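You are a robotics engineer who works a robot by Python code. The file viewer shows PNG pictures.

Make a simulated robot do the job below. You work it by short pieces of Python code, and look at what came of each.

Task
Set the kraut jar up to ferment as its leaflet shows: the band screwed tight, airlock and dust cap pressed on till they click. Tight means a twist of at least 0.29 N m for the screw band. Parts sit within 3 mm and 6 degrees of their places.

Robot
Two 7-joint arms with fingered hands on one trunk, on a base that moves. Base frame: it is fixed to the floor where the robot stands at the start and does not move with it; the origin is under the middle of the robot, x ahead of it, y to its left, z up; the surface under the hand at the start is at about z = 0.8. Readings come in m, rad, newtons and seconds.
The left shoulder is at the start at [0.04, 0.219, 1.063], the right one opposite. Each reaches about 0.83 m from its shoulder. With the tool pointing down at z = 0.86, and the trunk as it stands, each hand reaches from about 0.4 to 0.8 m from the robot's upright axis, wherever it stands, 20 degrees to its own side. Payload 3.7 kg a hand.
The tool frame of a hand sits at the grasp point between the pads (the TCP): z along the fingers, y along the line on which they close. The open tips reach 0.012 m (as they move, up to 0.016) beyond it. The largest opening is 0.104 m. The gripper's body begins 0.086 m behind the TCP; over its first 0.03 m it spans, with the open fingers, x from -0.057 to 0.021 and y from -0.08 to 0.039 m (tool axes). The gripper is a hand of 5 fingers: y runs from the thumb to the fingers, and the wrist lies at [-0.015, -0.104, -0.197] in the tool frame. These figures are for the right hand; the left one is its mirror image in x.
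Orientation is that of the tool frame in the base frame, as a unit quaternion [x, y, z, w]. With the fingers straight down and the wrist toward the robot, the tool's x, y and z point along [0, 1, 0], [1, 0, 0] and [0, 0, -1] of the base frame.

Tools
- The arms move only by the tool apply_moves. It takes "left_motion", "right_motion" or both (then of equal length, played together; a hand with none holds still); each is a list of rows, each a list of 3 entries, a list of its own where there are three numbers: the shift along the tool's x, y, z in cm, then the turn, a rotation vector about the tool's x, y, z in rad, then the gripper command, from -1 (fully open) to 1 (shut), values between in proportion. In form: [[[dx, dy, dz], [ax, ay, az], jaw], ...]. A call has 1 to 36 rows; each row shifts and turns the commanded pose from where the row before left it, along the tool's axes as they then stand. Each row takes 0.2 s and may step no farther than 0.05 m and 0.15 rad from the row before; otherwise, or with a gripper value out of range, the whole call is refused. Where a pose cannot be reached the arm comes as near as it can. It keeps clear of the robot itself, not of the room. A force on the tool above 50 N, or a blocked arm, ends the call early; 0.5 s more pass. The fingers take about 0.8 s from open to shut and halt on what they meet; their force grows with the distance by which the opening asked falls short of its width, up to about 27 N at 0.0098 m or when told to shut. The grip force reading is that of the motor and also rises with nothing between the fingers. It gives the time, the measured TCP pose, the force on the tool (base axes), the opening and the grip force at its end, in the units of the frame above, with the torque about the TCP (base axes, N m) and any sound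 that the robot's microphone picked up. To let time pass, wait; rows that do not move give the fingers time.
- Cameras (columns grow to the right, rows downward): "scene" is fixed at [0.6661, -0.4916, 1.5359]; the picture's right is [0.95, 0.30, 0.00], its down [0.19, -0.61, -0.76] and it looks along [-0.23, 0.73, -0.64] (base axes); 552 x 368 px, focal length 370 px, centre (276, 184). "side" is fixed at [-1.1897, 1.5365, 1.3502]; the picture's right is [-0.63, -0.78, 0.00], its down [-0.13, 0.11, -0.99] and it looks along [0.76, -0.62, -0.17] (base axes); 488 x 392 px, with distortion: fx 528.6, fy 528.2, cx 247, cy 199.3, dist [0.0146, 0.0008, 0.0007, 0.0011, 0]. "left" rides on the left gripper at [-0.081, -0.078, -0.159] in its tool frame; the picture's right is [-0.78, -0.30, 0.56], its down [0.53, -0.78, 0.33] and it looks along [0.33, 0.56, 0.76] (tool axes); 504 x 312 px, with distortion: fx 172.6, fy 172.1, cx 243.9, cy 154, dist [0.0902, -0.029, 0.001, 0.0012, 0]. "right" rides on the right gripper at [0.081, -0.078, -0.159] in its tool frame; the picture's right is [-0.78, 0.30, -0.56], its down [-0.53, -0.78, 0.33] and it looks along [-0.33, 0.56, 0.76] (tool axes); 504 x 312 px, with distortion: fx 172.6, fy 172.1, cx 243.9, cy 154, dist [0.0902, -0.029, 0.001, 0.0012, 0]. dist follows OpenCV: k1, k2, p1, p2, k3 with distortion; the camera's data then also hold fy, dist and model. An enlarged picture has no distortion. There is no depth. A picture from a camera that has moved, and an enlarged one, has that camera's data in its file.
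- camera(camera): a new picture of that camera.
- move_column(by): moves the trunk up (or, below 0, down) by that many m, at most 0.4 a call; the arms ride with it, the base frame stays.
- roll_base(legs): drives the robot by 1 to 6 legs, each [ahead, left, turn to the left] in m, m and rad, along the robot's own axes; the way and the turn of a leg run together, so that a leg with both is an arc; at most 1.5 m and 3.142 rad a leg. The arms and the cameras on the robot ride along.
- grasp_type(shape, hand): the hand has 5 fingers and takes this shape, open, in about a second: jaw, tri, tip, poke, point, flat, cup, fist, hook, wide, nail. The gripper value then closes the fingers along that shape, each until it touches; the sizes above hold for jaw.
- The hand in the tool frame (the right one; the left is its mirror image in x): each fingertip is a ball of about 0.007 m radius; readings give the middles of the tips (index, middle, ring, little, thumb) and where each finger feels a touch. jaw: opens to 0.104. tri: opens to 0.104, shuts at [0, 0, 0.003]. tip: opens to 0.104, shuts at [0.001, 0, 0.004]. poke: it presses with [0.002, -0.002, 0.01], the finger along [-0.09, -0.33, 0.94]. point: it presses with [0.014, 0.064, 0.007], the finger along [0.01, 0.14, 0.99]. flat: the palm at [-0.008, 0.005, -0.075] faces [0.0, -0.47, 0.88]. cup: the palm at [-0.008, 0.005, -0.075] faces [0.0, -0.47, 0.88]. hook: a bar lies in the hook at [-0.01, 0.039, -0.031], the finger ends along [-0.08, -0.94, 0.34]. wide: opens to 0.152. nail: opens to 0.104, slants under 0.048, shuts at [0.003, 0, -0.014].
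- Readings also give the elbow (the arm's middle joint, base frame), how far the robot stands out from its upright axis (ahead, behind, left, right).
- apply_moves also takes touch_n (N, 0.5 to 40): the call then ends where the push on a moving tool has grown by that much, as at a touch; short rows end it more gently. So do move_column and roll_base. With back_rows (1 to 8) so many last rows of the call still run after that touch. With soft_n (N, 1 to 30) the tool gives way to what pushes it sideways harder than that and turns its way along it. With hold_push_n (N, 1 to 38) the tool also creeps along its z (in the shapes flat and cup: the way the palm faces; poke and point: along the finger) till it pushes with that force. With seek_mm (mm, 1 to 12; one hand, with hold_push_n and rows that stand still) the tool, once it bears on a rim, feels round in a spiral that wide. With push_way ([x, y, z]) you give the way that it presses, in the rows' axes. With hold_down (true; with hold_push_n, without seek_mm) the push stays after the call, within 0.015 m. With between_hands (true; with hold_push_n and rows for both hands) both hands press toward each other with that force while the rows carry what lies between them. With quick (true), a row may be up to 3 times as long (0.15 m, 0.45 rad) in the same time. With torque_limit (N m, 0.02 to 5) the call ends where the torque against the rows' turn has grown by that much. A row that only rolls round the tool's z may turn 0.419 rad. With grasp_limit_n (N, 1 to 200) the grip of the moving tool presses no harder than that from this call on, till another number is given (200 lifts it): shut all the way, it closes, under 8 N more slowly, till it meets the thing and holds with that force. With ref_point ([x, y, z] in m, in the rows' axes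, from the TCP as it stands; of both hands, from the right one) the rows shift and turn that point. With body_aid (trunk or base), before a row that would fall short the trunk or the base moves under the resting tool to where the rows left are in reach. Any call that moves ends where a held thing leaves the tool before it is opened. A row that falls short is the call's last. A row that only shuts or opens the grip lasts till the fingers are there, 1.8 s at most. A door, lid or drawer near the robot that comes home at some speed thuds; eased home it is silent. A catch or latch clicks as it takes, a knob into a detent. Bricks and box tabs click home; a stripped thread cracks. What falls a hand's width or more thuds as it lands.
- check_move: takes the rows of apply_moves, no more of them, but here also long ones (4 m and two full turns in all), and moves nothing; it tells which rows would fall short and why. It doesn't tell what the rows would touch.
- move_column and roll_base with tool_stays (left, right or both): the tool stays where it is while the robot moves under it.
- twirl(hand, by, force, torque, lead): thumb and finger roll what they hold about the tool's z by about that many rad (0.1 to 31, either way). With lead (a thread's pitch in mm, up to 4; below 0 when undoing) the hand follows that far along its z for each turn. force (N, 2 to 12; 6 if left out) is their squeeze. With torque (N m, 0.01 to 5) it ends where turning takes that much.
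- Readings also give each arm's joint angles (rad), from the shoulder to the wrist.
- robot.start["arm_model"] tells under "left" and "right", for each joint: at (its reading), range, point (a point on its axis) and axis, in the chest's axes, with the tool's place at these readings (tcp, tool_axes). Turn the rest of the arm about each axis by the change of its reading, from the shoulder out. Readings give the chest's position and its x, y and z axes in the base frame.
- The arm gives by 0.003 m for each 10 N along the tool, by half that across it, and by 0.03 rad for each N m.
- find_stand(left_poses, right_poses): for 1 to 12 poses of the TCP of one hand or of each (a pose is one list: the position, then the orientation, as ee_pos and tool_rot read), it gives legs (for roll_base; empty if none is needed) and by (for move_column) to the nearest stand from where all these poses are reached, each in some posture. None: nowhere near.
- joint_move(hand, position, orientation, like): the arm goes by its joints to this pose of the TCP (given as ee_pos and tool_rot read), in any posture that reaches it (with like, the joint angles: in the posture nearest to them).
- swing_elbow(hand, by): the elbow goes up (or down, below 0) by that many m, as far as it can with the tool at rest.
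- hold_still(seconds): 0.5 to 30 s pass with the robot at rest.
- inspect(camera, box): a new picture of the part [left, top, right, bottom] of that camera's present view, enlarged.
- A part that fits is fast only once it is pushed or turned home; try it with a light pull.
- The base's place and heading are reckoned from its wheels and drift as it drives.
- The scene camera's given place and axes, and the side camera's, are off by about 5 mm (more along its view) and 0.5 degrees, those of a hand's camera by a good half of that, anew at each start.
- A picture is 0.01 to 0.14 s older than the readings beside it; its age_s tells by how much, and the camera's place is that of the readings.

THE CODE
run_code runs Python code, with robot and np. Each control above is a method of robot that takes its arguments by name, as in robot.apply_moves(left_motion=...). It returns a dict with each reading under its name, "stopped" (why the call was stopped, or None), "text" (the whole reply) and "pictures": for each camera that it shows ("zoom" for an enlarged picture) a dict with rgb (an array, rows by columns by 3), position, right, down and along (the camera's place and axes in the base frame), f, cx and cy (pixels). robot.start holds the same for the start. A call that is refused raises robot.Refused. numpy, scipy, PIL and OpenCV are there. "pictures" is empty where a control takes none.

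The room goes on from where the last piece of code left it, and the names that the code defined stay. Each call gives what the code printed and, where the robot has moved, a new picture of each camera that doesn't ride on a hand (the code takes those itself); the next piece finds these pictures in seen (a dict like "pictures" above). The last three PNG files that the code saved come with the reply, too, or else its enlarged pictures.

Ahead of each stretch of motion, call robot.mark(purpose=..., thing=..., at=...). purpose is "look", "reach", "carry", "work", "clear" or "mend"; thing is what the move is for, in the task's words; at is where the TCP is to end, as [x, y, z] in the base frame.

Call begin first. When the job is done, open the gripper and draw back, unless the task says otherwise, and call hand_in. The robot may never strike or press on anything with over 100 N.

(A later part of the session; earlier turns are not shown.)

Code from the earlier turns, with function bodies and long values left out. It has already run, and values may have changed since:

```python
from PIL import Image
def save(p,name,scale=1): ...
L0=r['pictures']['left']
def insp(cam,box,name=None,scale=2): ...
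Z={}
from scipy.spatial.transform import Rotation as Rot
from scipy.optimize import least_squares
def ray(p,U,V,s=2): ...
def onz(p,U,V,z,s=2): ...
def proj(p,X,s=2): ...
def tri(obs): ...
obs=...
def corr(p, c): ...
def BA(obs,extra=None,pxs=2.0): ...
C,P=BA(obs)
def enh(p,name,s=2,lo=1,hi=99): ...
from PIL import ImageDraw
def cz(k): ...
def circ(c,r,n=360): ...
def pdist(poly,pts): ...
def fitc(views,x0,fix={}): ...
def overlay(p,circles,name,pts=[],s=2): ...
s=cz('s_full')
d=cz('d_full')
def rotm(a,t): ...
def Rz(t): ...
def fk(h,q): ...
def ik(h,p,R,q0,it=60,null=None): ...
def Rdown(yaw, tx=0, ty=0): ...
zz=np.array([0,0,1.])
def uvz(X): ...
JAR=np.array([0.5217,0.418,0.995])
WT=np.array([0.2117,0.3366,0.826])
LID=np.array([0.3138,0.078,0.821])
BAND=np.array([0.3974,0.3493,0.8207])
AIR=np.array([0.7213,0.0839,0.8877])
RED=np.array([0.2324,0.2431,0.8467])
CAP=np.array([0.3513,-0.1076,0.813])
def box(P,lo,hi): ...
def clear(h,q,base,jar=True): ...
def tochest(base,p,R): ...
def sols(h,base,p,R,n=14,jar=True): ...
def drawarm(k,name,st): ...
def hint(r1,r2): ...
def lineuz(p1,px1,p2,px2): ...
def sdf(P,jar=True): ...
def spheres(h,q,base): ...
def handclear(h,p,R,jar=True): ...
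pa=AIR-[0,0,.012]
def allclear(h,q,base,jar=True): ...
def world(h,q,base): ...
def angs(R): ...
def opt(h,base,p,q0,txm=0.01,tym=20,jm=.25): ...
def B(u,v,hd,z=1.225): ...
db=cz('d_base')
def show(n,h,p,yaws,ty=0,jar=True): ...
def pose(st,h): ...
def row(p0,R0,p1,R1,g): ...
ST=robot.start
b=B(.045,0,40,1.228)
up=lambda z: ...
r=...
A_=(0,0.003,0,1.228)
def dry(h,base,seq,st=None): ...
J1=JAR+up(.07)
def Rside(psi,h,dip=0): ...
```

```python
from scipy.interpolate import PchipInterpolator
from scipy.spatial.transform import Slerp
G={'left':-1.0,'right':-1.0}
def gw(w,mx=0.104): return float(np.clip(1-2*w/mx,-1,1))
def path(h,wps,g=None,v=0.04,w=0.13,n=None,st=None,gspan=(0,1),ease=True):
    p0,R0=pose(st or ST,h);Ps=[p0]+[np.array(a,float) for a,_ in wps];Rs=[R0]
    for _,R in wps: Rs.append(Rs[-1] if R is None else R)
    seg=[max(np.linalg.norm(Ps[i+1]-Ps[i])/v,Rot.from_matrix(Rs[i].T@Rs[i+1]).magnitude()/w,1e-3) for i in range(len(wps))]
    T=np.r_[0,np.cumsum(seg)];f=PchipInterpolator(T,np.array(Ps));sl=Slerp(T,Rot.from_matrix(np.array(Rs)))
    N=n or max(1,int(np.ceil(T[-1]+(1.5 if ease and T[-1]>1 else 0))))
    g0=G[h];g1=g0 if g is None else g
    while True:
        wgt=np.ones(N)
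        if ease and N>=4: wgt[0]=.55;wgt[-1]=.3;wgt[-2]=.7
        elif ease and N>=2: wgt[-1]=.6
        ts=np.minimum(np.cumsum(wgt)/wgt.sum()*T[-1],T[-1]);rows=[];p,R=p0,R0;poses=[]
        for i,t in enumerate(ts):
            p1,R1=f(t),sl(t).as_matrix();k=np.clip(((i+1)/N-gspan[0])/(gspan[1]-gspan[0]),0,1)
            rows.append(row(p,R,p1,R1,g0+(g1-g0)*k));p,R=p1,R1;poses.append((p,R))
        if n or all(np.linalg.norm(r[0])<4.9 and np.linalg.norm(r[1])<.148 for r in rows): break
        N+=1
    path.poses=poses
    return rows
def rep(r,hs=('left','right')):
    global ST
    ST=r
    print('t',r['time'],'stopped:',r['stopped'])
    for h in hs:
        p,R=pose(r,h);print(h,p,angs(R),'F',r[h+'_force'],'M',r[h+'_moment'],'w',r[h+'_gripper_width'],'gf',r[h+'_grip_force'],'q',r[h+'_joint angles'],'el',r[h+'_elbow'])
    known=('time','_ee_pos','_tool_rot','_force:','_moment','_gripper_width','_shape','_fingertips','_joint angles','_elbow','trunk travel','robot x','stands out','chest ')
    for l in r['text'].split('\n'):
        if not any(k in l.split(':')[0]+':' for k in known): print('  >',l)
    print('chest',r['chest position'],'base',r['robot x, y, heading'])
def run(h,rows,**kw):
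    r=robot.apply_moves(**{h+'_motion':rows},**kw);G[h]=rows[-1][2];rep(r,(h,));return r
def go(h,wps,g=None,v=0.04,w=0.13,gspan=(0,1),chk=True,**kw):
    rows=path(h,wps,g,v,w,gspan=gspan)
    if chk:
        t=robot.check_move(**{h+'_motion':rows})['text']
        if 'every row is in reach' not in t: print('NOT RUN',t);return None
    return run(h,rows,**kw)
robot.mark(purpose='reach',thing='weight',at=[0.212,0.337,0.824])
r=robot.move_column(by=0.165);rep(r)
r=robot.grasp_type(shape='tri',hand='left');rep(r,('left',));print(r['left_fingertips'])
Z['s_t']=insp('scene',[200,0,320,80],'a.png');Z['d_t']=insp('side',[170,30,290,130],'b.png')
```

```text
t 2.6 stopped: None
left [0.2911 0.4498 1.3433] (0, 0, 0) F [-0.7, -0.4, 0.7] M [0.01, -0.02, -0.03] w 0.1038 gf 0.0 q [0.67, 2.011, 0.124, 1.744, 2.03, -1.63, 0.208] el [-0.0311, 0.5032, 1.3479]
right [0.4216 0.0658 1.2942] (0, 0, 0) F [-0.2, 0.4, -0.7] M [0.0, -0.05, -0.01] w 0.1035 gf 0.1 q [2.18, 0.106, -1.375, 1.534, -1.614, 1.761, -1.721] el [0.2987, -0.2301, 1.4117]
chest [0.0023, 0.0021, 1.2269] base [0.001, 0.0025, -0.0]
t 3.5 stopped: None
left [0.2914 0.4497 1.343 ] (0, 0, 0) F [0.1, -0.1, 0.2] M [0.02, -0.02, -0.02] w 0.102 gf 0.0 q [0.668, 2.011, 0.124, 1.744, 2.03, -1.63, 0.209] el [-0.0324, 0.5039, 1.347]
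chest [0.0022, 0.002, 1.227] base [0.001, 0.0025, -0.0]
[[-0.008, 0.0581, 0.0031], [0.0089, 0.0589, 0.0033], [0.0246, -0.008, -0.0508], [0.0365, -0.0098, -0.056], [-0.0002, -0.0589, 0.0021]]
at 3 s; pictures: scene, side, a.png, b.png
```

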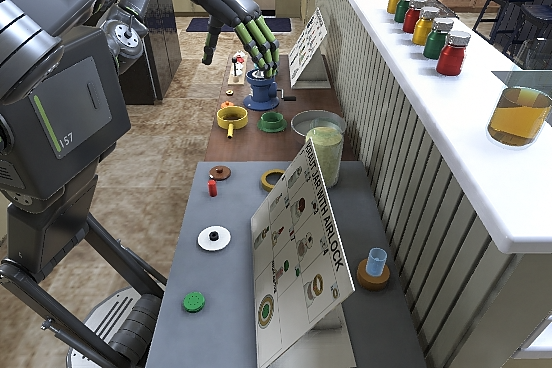

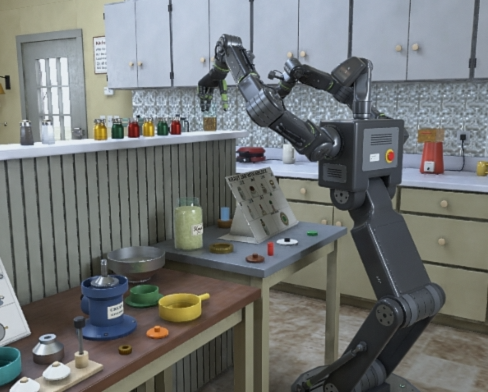

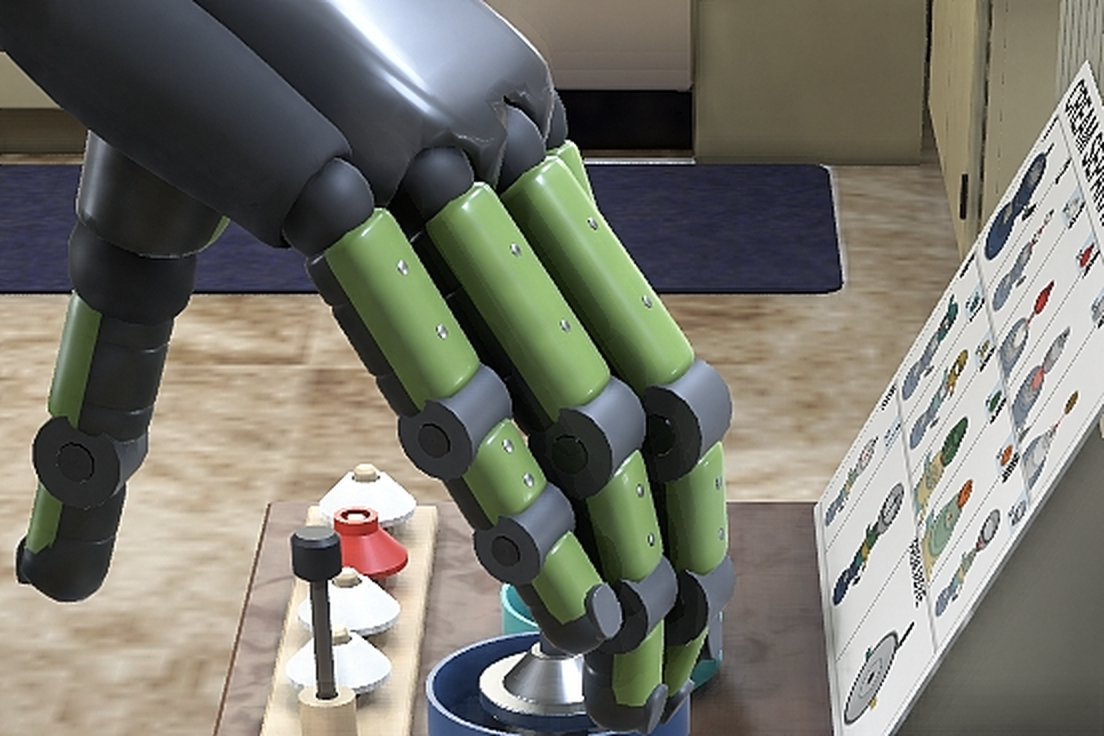

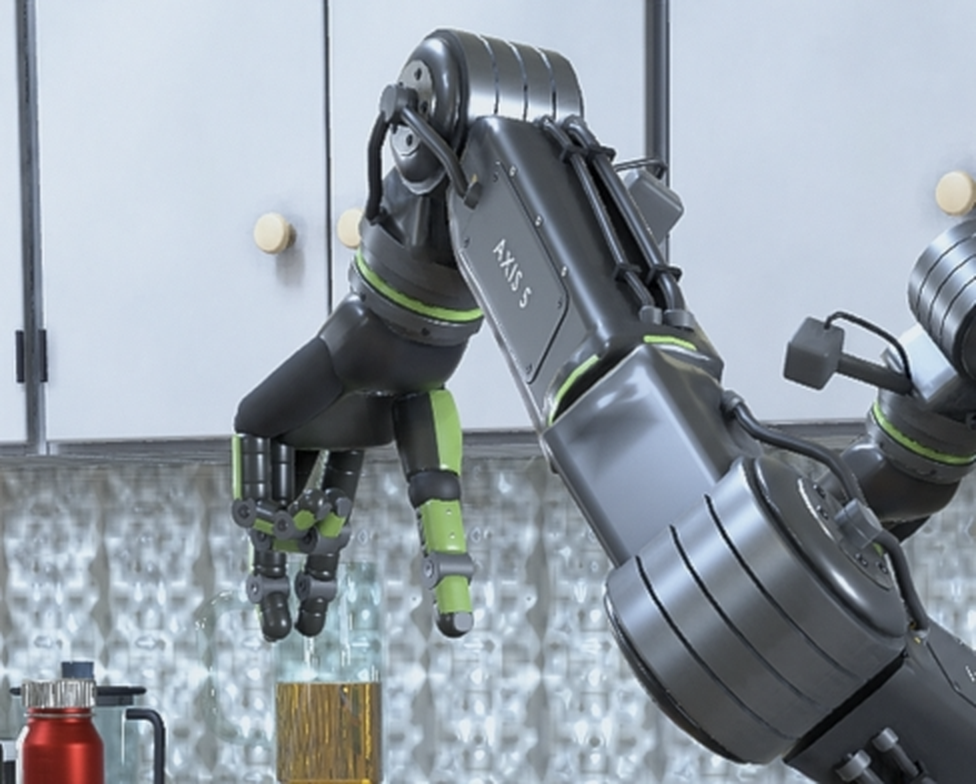

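```python
YW=-60
r=go('left',[(np.array([.265,.40,1.05]),Rdown(YW*.7)),(WT+[.003,.003,.075],Rdown(YW)),(WT+up(.04),Rdown(YW))],g=gw(.044),v=.045)
def hz(h,X,half=42,name='a.png',key=None):
    p=robot.camera(camera=h)['pictures'][h];q=proj(corr(p,C[h[0]]),X,1)[0]
    hh=half*312/504;u=np.clip(q[0],half,504-half);v=np.clip(q[1],hh,312-hh)
    z=insp(h,[int(u-half),int(v-hh),int(u+half),int(v+hh)],name)
    if key: Z[key]=z
    return z
def fz(cam,X,half=None,name='a.png',key=None):
    W,H=(552,368) if cam=='scene' else (488,392);half=half or W/12
    q=proj(cz('s_full' if cam=='scene' else 'd_full'),X,1)[0];hh=half*H/W;u=np.clip(q[0],half,W-half);v=np.clip(q[1],hh,H-hh)
    z=insp(cam,[int(u-half),int(v-hh),int(u+half),int(v+hh)],name)
    if key: Z[key]=z
    return z
hz('left',WT,60,key='l_w2');overlay('l_w2',[[.2117,.3366,.8233,.0103],[.2117,.3365,.8088,.0352]],'a.png')
fz('scene',WT+up(.02),name='b.png',key='s_w2');fz('side',WT+up(.02),name='c.png',key='d_w2')
print(ST['left_fingertips'])
```

```text
t 7.2 stopped: None
left [0.2106 0.3371 0.8665] (-60, 0, 0) F [-0.3, -0.1, -0.7] M [0.01, 0.02, -0.01] w 0.0429 gf 0.1 q [1.211, 1.894, -1.988, 2.26, 1.876, -0.471, -1.161] el [-0.0413, 0.5239, 1.2477]
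  > left joints allow a turn about the tool's z of: [3.491, -0.175]
chest [0.0012, 0.0038, 1.2249] base [0.001, 0.0025, -0.0]
[[-0.0092, 0.0286, 0.0047], [0.0095, 0.0289, 0.0035], [0.0253, -0.0074, -0.0563], [0.0373, -0.0079, -0.0617], [0.0, -0.0299, 0.0031]]
at 7 s; pictures: scene, side, a.png, b.png, c.png
```

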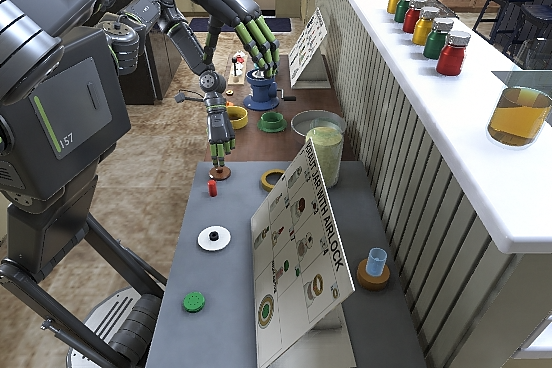

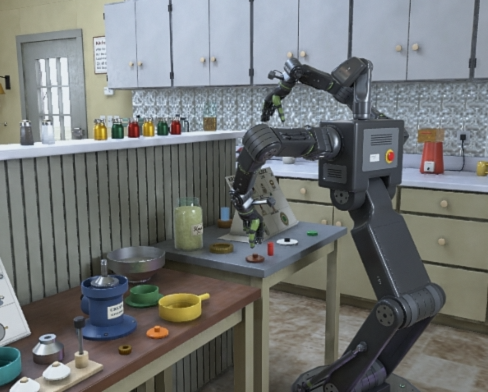

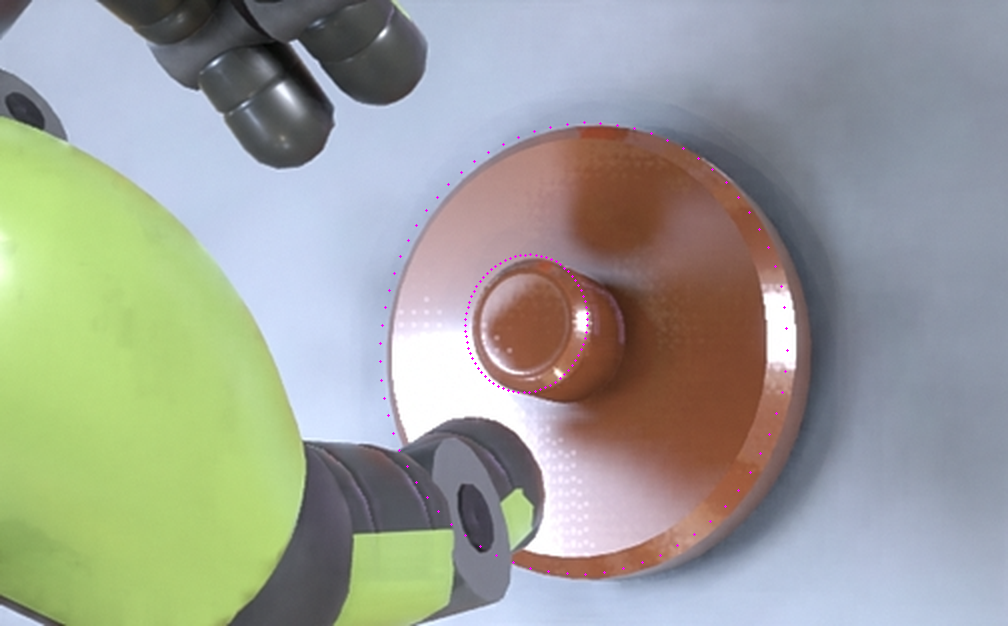

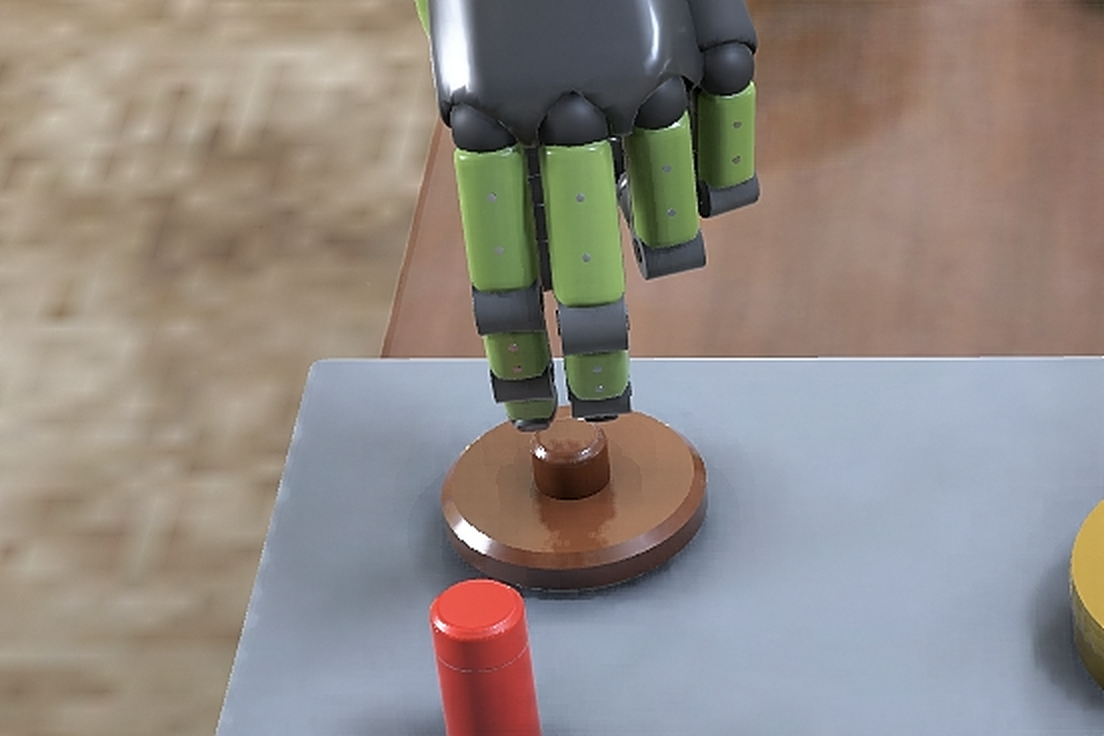

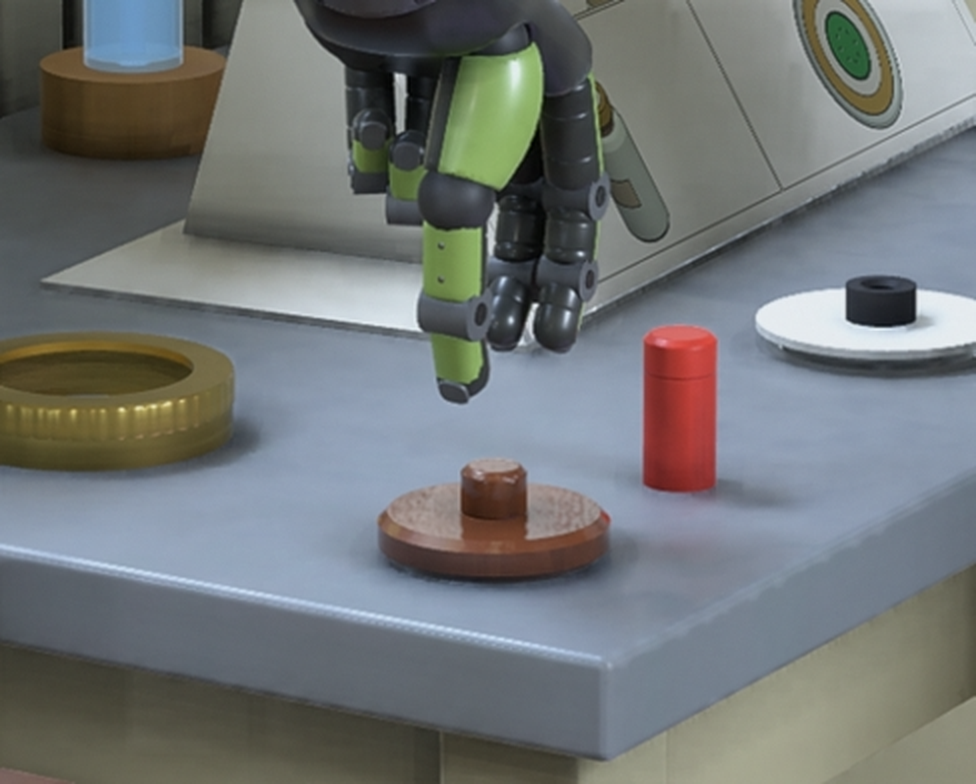

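```python
hz('left',RED,42,'a.png','l_r2');overlay('l_r2',[[.2324,.2431,.8456,.0116]],'a.png',[RED])
hz('left',BAND,50,'b.png','l_b2');overlay('l_b2',[[.3974,.3493,.8207,.0468]],'b.png',[BAND])
p=robot.camera(camera='left')['pictures']['left'];save(p,'c.png',2)
obs['knob'].append(('l_w2',523,323))
C,P=BA(obs)
pl,Rl=pose(ST,'left');print(proj(cz('l_w2'),np.array(ST['left_fingertips'])@Rl.T+pl))
```

```text
s [ 0.9144  0.0346 -2.7687  3.767  -5.3726 -4.6041]
d [ 2.1154  1.1226  0.1689 -1.7823  7.1846  1.5565]
l [-1.3196  0.1882  4.0496  0.0257 -1.1134  2.4827]
r [ 0.1997  0.8366 -2.5599 -1.8374  0.98   -0.256 ]
knob [0.2114 0.3373 0.8255] sd [1.1178 1.2206 2.3853] [[-1.2, 0.3], [-1.3, 0.0], [0.1, -0.2], [-0.1, -0.0]]
red [0.2322 0.2432 0.8462] sd [1.1796 1.4621 2.3007] [[-0.7, 0.1], [-0.1, 0.1], [-0.2, -0.2], [-0.4, -0.2]]
grom [0.3135 0.0786 0.82  ] sd [1.3186 1.6403 2.4412] [[-0.5, 0.0], [-1.6, 0.2], [0.4, 0.4]]
cap [ 0.3511 -0.1074  0.8124] sd [1.4978 2.0608 2.4871] [[0.5, 0.1], [0.8, -0.3], [-0.2, 0.2]]
band [0.3961 0.3492 0.8203] sd [1.5605 1.3636 2.5066] [[-1.1, 0.3], [2.3, 0.2], [0.5, -0.9]]
air [0.7215 0.0841 0.8872] sd [2.1268 1.9468 2.6456] [[0.2, -0.2], [0.3, 0.2], [0.3, 0.2]]
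leafTL [0.5178 0.2352 1.0637] sd [1.668  1.6079 2.2111] [[0.3, 0.5], [0.9, -0.9], [-0.6, -0.2]]
leafBL [0.3781 0.1797 0.8021] sd [1.4251 1.6154 2.4884] [[0.3, -0.2], [0.4, 0.2]]
tabcorner [0.111  0.3798 0.797 ] sd [1.4606 1.6342 2.4481] [[1.0, -0.5], [1.1, 0.3]]
foot [0.5571 0.2514 0.8007] sd [2.6639 1.9784 2.9313] [[1.6, 0.3], [-1.9, -0.4]]
[[ 385.5234   65.6843]
 [ 278.0825  129.4848]
 [ -83.0773  345.8128]
 [-203.1568  396.0865]
 [ 474.294   495.655 ]]
at 7 s; pictures: a.png, b.png, c.png
```

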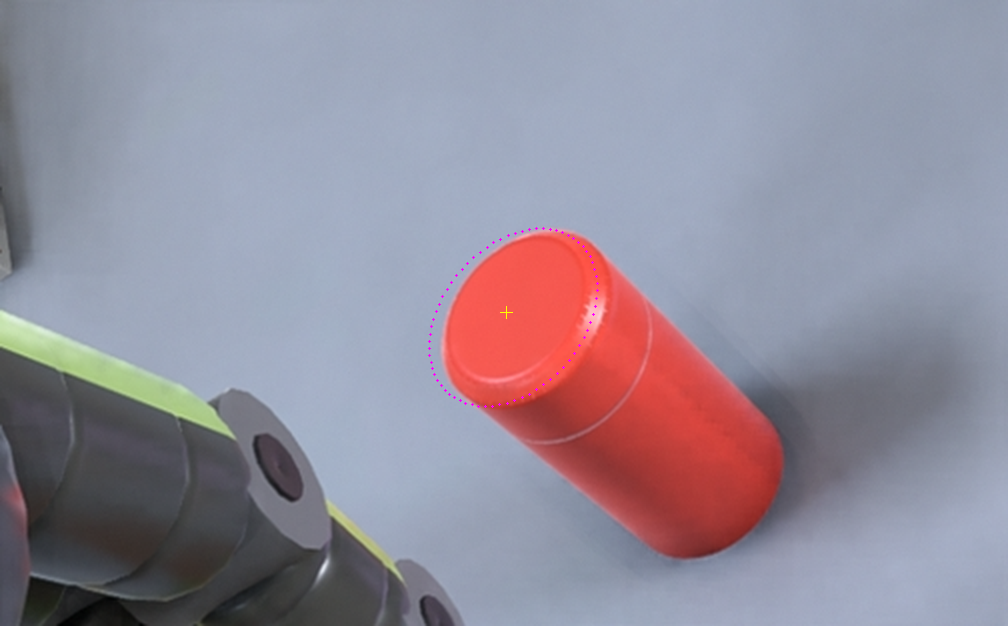

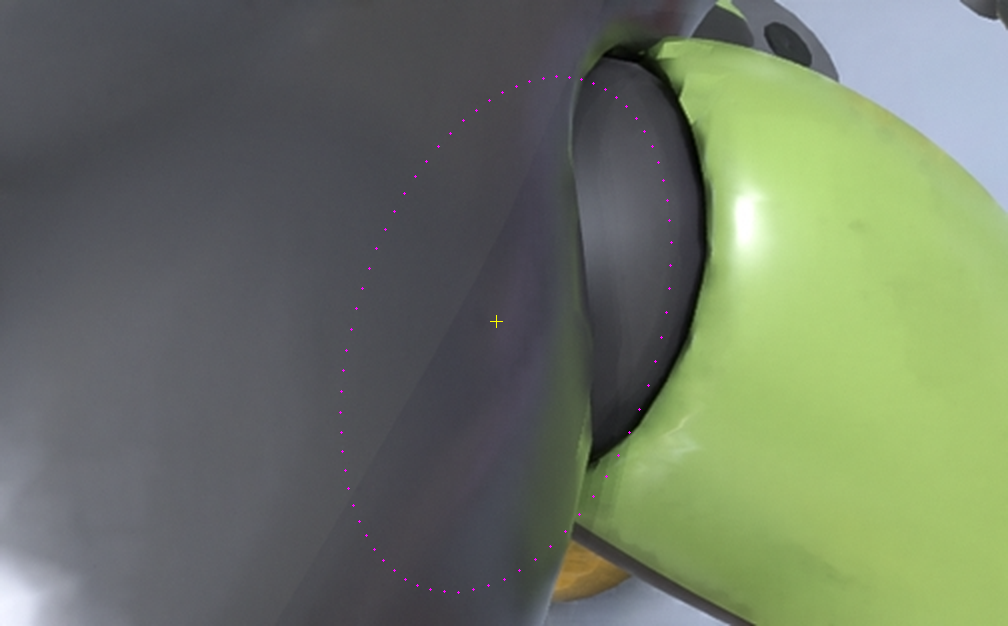

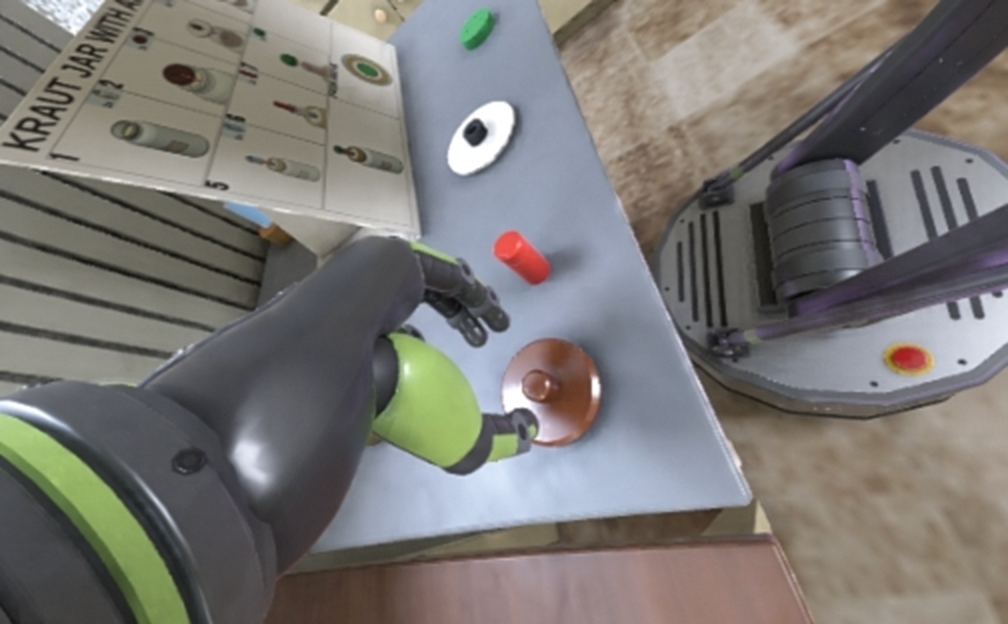

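```python
obs['red'].append(('l_r2',515,307))
C,P=BA(obs)
T=np.array(ST['left_fingertips'])@Rl.T+pl
def balls(k,T,name,r=.007):
    p=cz(k);im=Image.fromarray(p['rgb']); im=im.resize((im.width*2,im.height*2),Image.LANCZOS); d=ImageDraw.Draw(im)
    for X in T:
        q=proj(p,X)[0];R=r/((X-p['position'])@p['along'])*p['f']*2
        d.ellipse([q[0]-R,q[1]-R,q[0]+R,q[1]+R],outline=(255,0,255))
    im.save(name)
balls('d_w2',T,'a.png');balls('l_w2',T,'b.png')
print(fitc([('l_w2',[(765,340),(394,385),(590,138),(580,557),(720,200)]),('s_wr',[(530,312),(657,232)])],[.2114,.3373,.811,.032]))
```

```text
s [ 0.6419 -0.1541 -2.3445  4.261  -5.3467 -4.5115]
d [ 1.7952  0.8432  0.7222 -1.7792  7.3174  1.6781]
l [-1.5558  0.6901  4.4618 -0.4068 -0.5754  2.0296]
r [ 0.0499  0.8144 -3.1039 -1.7535  0.5387 -0.3551]
knob [0.2111 0.3378 0.8261] sd [0.9818 1.0843 2.2294] [[-0.9, 0.1], [-1.6, -0.2], [-0.5, -0.1], [0.4, -0.6]]
red [0.2319 0.2437 0.8467] sd [1.0865 1.3704 2.1009] [[-0.8, 0.3], [-0.0, 0.2], [0.5, -0.1], [-0.3, -0.1], [-0.4, 0.5]]
grom [0.3131 0.079  0.8205] sd [1.201  1.5412 2.2526] [[-0.6, 0.0], [-1.6, 0.2], [0.3, 0.3]]
cap [ 0.3507 -0.1068  0.8129] sd [1.4051 1.9445 2.2875] [[0.6, 0.1], [0.8, -0.3], [-0.2, 0.2]]
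band [0.3955 0.3496 0.8208] sd [1.2779 1.2795 2.3787] [[-1.2, 0.1], [2.5, 0.3], [0.3, -0.7]]
air [0.721  0.0844 0.8876] sd [1.9291 1.8942 2.546 ] [[0.2, -0.2], [0.3, 0.2], [0.3, 0.2]]
leafTL [0.5174 0.2356 1.064 ] sd [1.5432 1.5326 2.1493] [[0.2, 0.4], [0.8, -0.9], [-0.6, -0.2]]
leafBL [0.3777 0.1802 0.8026] sd [1.2875 1.5305 2.3191] [[0.2, -0.1], [0.4, 0.1]]
tabcorner [0.1106 0.3803 0.7975] sd [1.3794 1.5351 2.2549] [[0.9, -0.5], [1.1, 0.3]]
foot [0.5562 0.2521 0.8013] sd [2.1938 1.8034 2.7582] [[1.6, 0.3], [-1.9, -0.4]]
(array([0.2109, 0.3378, 0.8123, 0.0321]), np.float64(1.43))
at 7 s; pictures: a.png, b.png
```

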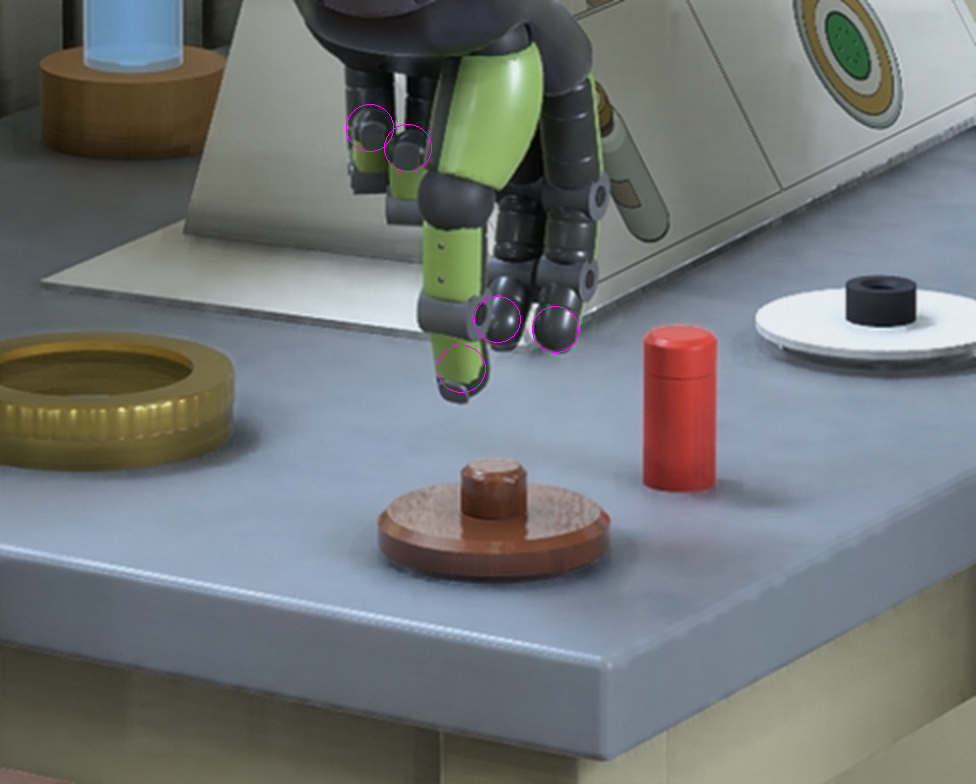

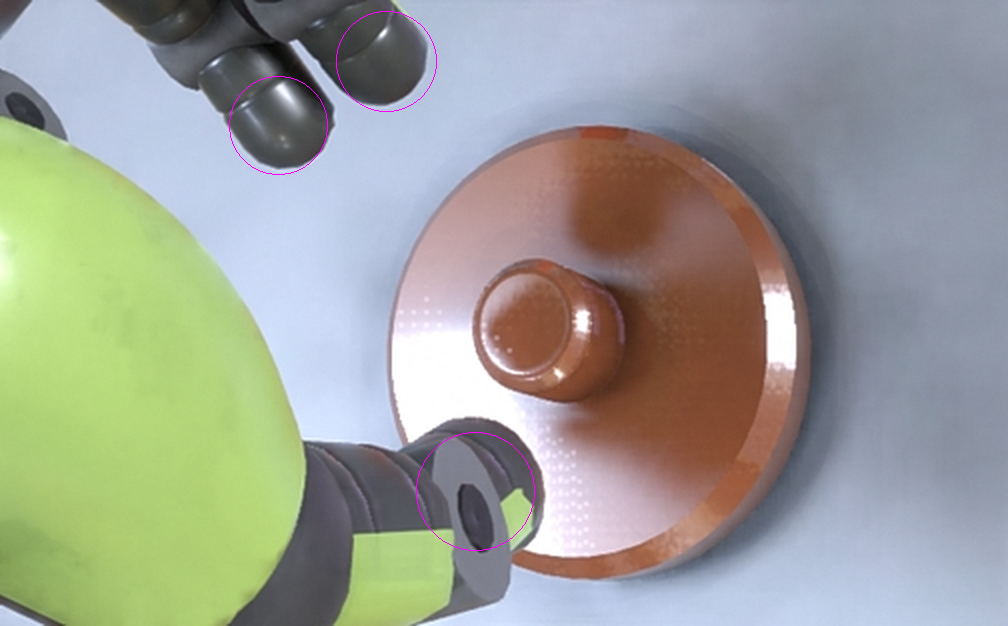

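```python
WT=P['knob'].copy()
R=Rdown(YW);pg=np.array([WT[0],WT[1],.8243])-R[:,1]*.0008
robot.mark(purpose='reach',thing='weight',at=pg.tolist())
rows=path('left',[(pg,R)],g=gw(.036),v=.015)
rows+=[[[0,0,0],[0,0,0],1.0]]
r=run('left',rows,grasp_limit_n=15);print(r['left_fingertips'])
hz('left',WT,60,key='l_w3');fz('side',WT+up(.02),name='c.png',key='d_w3')
```

```text
t 10.1 stopped: None
left [0.2124 0.3393 0.8244] (-60, 0, 0) F [0.0, 0.4, -0.1] M [-0.04, 0.01, 0.03] w 0.0117 gf 10.4 q [1.204, 1.777, -2.108, 2.157, 1.948, -0.351, -1.267] el [-0.0085, 0.5334, 1.2335]
  > left_touch: [[-0.0062, 0.0074, 0.0031], [0.0053, 0.0049, 0.0037], -, -, [-0.0003, -0.0114, 0.003]]
  > left joints allow a turn about the tool's z of: [3.665, -0.175]
chest [0.0014, 0.0039, 1.2248] base [0.001, 0.0025, -0.0]
[[-0.0092, 0.0112, 0.0033], [0.0084, 0.0084, 0.004], [0.0246, -0.0069, -0.0582], [0.0358, -0.008, -0.0648], [0.0, -0.0154, 0.0033]]
at 10 s; pictures: scene, side, a.png, c.png
```

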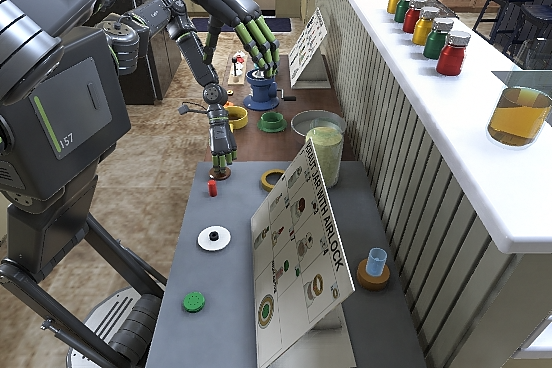

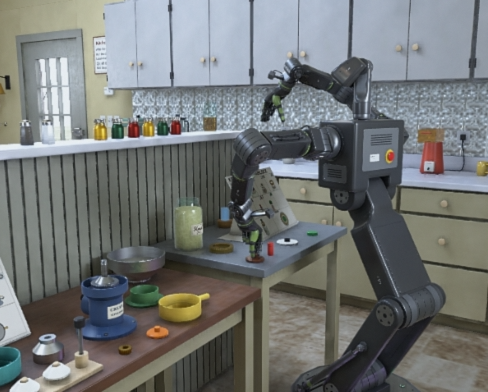

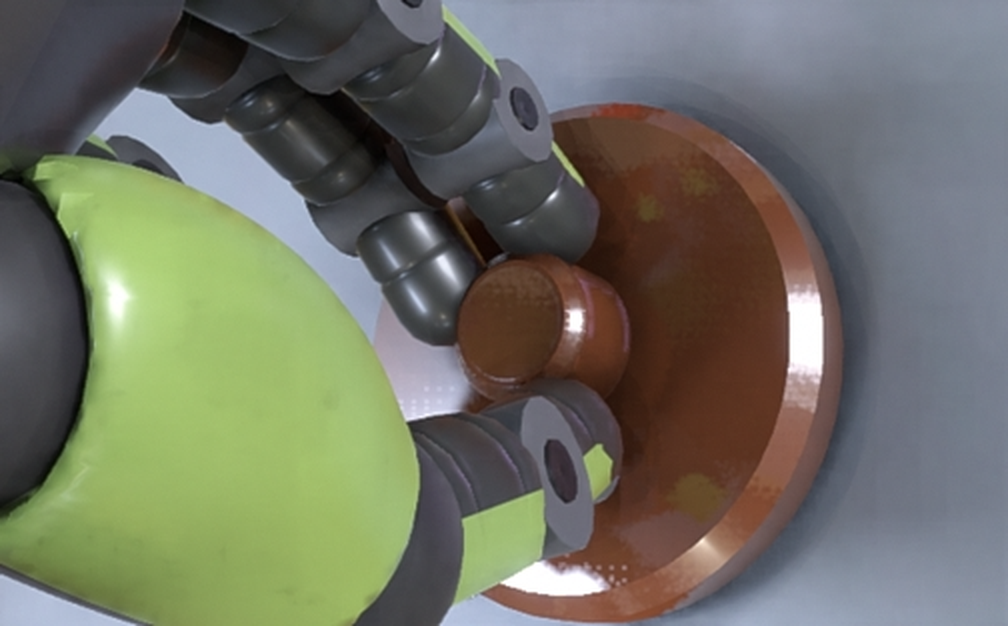

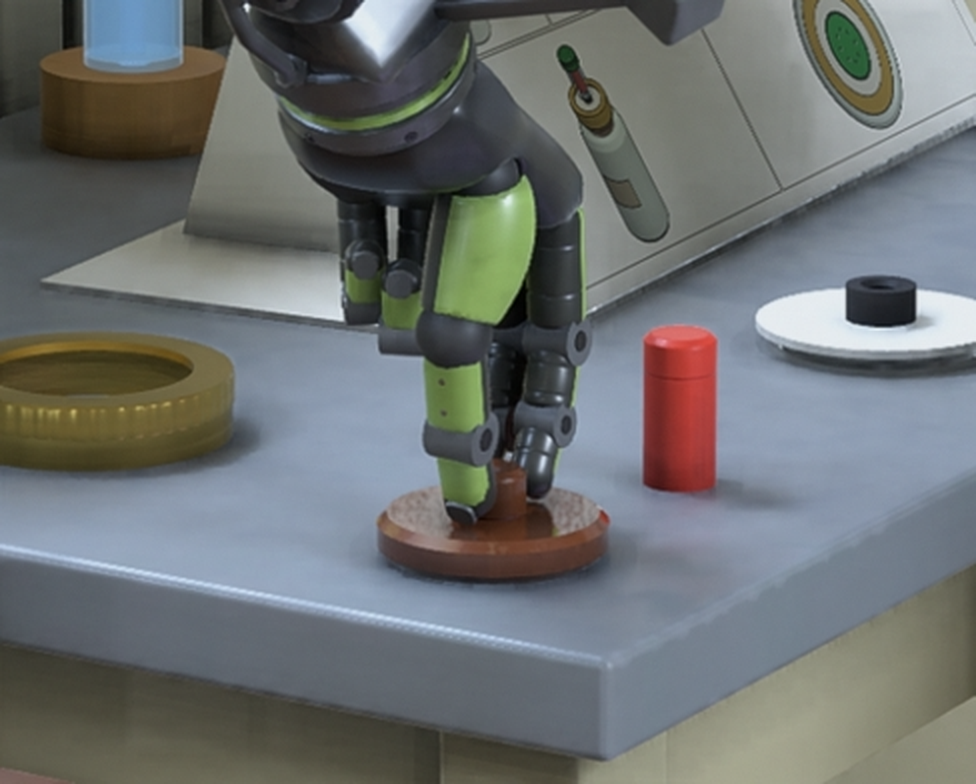

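```python
rimv=[('d_mouth',[(231,273),(654,261),(442,230),(442,304)]),('s_mouth',[(545,94),(292,215),(837,250),(570,377),(400,118),(700,118)]),('l_mouth',[(200,385),(510,69),(380,108),(270,208),(370,551),(690,230)])]
rim=fitc(rimv,[.52,.42,.99,.04]);print(rim)
JAR=rim[0][:3].copy()
pl,Rl=pose(ST,'left');off=Rl.T@(WT-pl);print('knob in tool',off)
YJ=-30;R=Rdown(YJ);ph=np.array([JAR[0],JAR[1],1.034])-R@[off[0],off[1],0]
robot.mark(purpose='carry',thing='weight',at=[float(ph[0]),float(ph[1]),0.983])
r=go('left',[(pl+[.002,0,.035],Rl),(np.array([.36,.385,1.015]),Rdown(-42)),(ph+[-.035,-.008,.012],R),(ph,R)],v=.035);print(r['left_fingertips'])
hz('left',ph-up(.03),70,key='l_w4');fz('scene',JAR+up(.01),name='b.png',key='s_w4');fz('side',JAR+up(.01),name='c.png',key='d_w4')
```

```text
(array([0.521 , 0.419 , 0.9948, 0.042 ]), np.float64(2.81))
knob in tool [-0.0019  0.0006 -0.0017]
t 13.5 stopped: None
left [0.5218 0.4188 1.0368] (-30, 0, 0) F [-0.5, 0.7, -1.1] M [0.03, 0.02, 0.02] w 0.0102 gf 14.5 q [1.403, 1.292, -1.337, 1.491, 1.749, -1.031, -0.393] el [0.1476, 0.5158, 1.2206]
  > left_touch: [[-0.0057, 0.0084, 0.0041], [0.0067, 0.0055, 0.0049], -, -, [-0.0002, -0.0098, 0.003]]
  > left joints allow a turn about the tool's z of: [1.396, -3.491]
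chest [0.0033, 0.0023, 1.2306] base [0.001, 0.0025, -0.0]
[[-0.0079, 0.0112, 0.004], [0.0084, 0.0084, 0.004], [0.0253, -0.0056, -0.0657], [0.037, -0.0061, -0.0705], [0.0013, -0.015, 0.0029]]
at 14 s; pictures: scene, side, a.png, b.png, c.png
```

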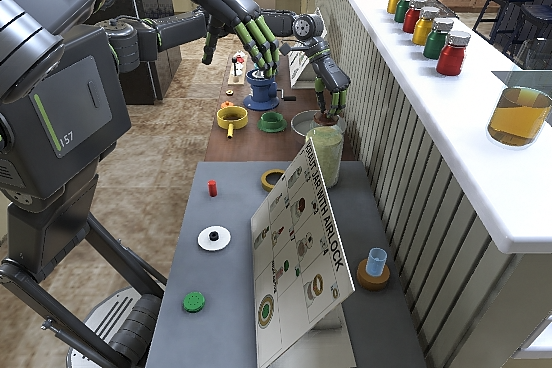

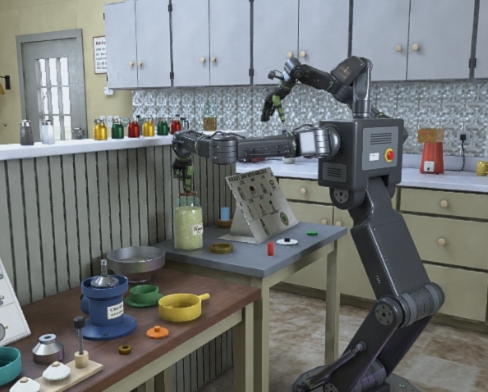

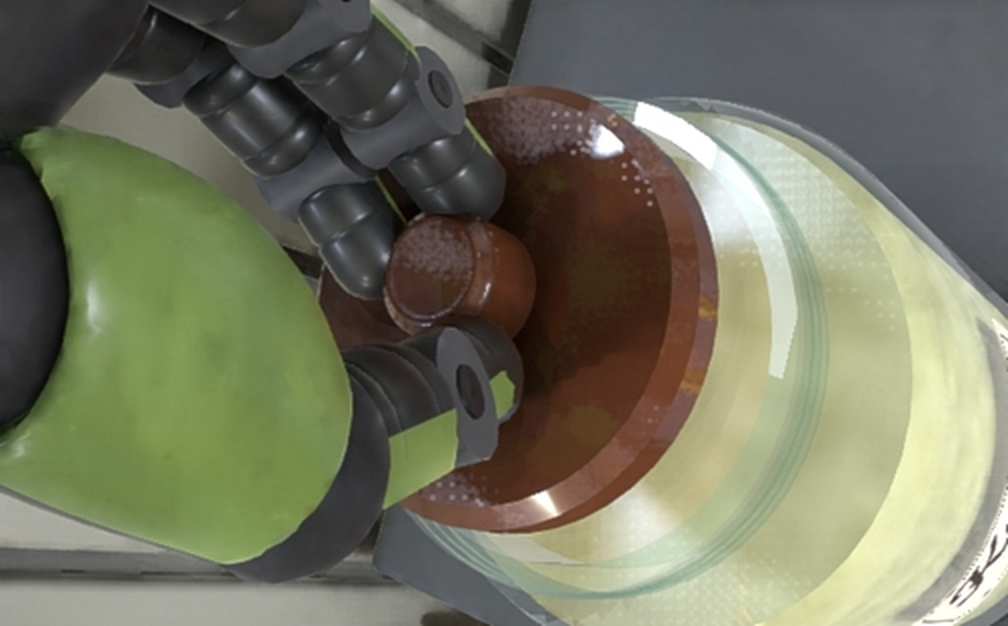

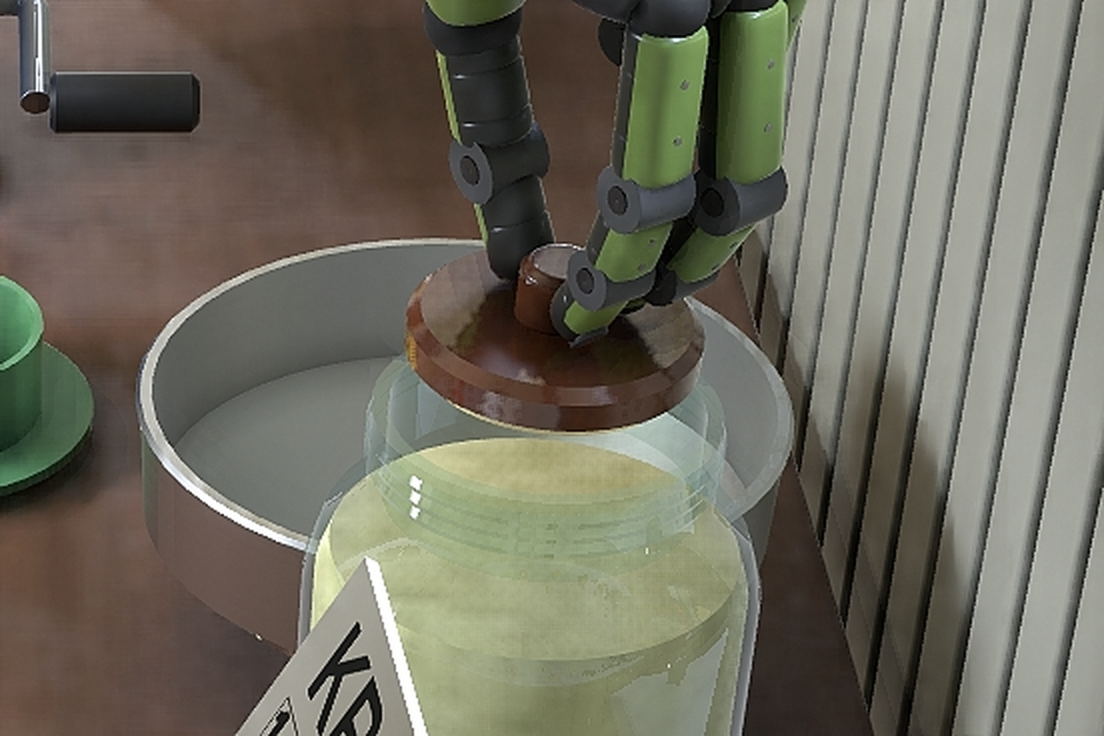

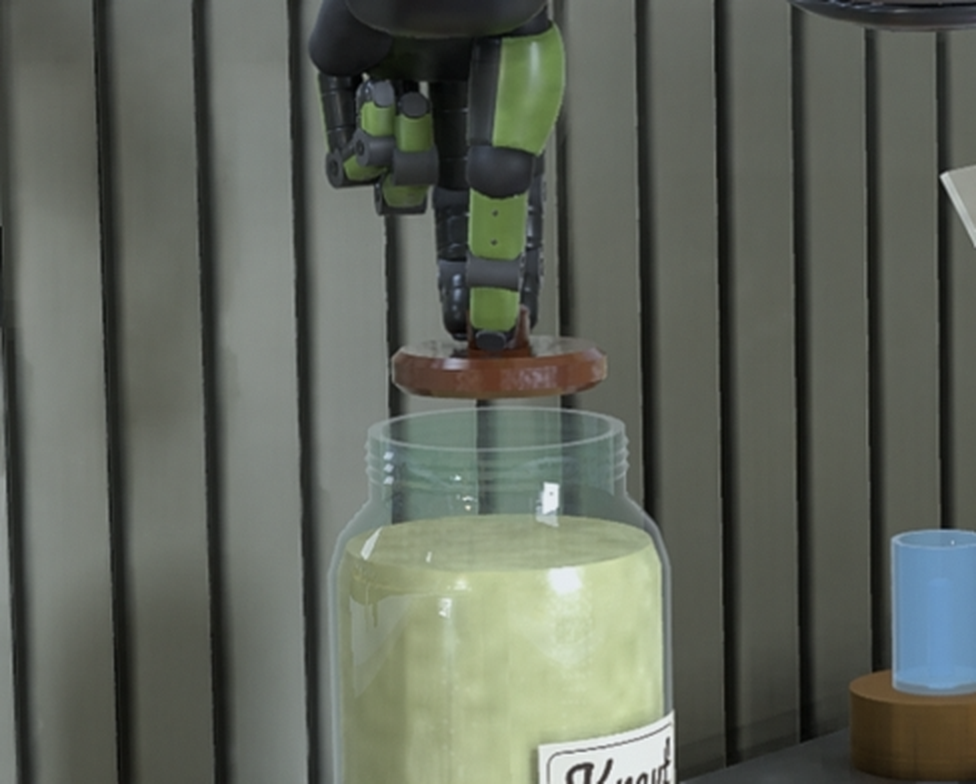

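```python
def axR(a,b): return Rot.from_rotvec([a,b,0]).as_matrix()
def circ3(x,r,h,n=360):
    t=np.linspace(0,2*np.pi,n);return x[:3]+np.stack([r*np.cos(t),r*np.sin(t),h+0*t],1)@axR(x[3],x[4]).T
def fito(items,x0,prior=None,pts=[]):
    # items: (view,r,h,points); pts: (view,h,(U,V)) for points on the axis
    def f(x):
        res=[pdist(proj(cz(k),circ3(x,r,h)),np.array(p,float)) for k,r,h,p in items]
        res+=[proj(cz(k),x[:3]+h*axR(x[3],x[4])[:,2])[0]-q for k,h,q in pts]
        if prior is not None: res.append((x-np.array(x0))/np.array(prior)*1.5)
        return np.concatenate(res)
    s=least_squares(f,np.array(x0,float),x_scale=[.001]*3+[.02]*2)
    sd=np.sqrt(np.diag(np.linalg.pinv(s.jac.T@s.jac)))*1.5
    print('fit',s.x[:3],'normal',axR(*s.x[3:])[:,2],'tilt deg',round(np.degrees(np.hypot(*s.x[3:])),1),'sd',np.round(sd*1000,1),'res',np.round(s.fun,1))
    return s.x
def ov(k,items,name,s=2,enhance=False):
    p=cz(k);a=p['rgb']
    im=Image.fromarray(a); im=im.resize((im.width*s,im.height*s),Image.LANCZOS); d=ImageDraw.Draw(im)
    cols=[(255,0,255),(0,255,255),(255,255,0)]
    for j,(x,cs) in enumerate(items):
        x=np.r_[x,0,0][:5]
        for r,h in cs:
            for q in proj(p,circ3(x,r,h,61),s): d.ellipse([q[0]-1,q[1]-1,q[0]+1,q[1]+1],fill=cols[j%3])
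    im.save(name)
xw=fito([('l_w4',.0321,0,[(669,290),(490,504),(548,99)]),('l_w4',.0352,-.003,[(702,300),(505,529),(550,86)]),('s_w4',.0352,-.003,[(406,322),(705,335),(560,404)]),('s_w4',.0321,0,[(560,385)]),('d_w4',.0352,-.003,[(391,365),(607,360)])],[.521,.419,1.024,0,0],pts=[('l_w4',.014,(431,272))])
wc=[(.0321,0),(.0352,-.003),(.0352,-.011),(.0083,.014)];jc=[(.042,0),(.038,0),(.05,-.0377)]
for k,n in zip(('l_w4','s_w4','d_w4'),'abc'): ov(k,[(xw,wc),(JAR,jc)],n+'.png')
```

```text
fit [0.5207 0.4179 1.0208] normal [ 0.0079 -0.0021  1.    ] tilt deg 0.5 sd [ 0.2  0.1  0.3  8.9 14.9] res [-2.7 -1.1  0.9  2.   0.7 -0.9 -1.3 -0.7  0.1 -0.5 -0.4  2.9  0.1 -0.8]
at 14 s; pictures: a.png, b.png, c.png
```

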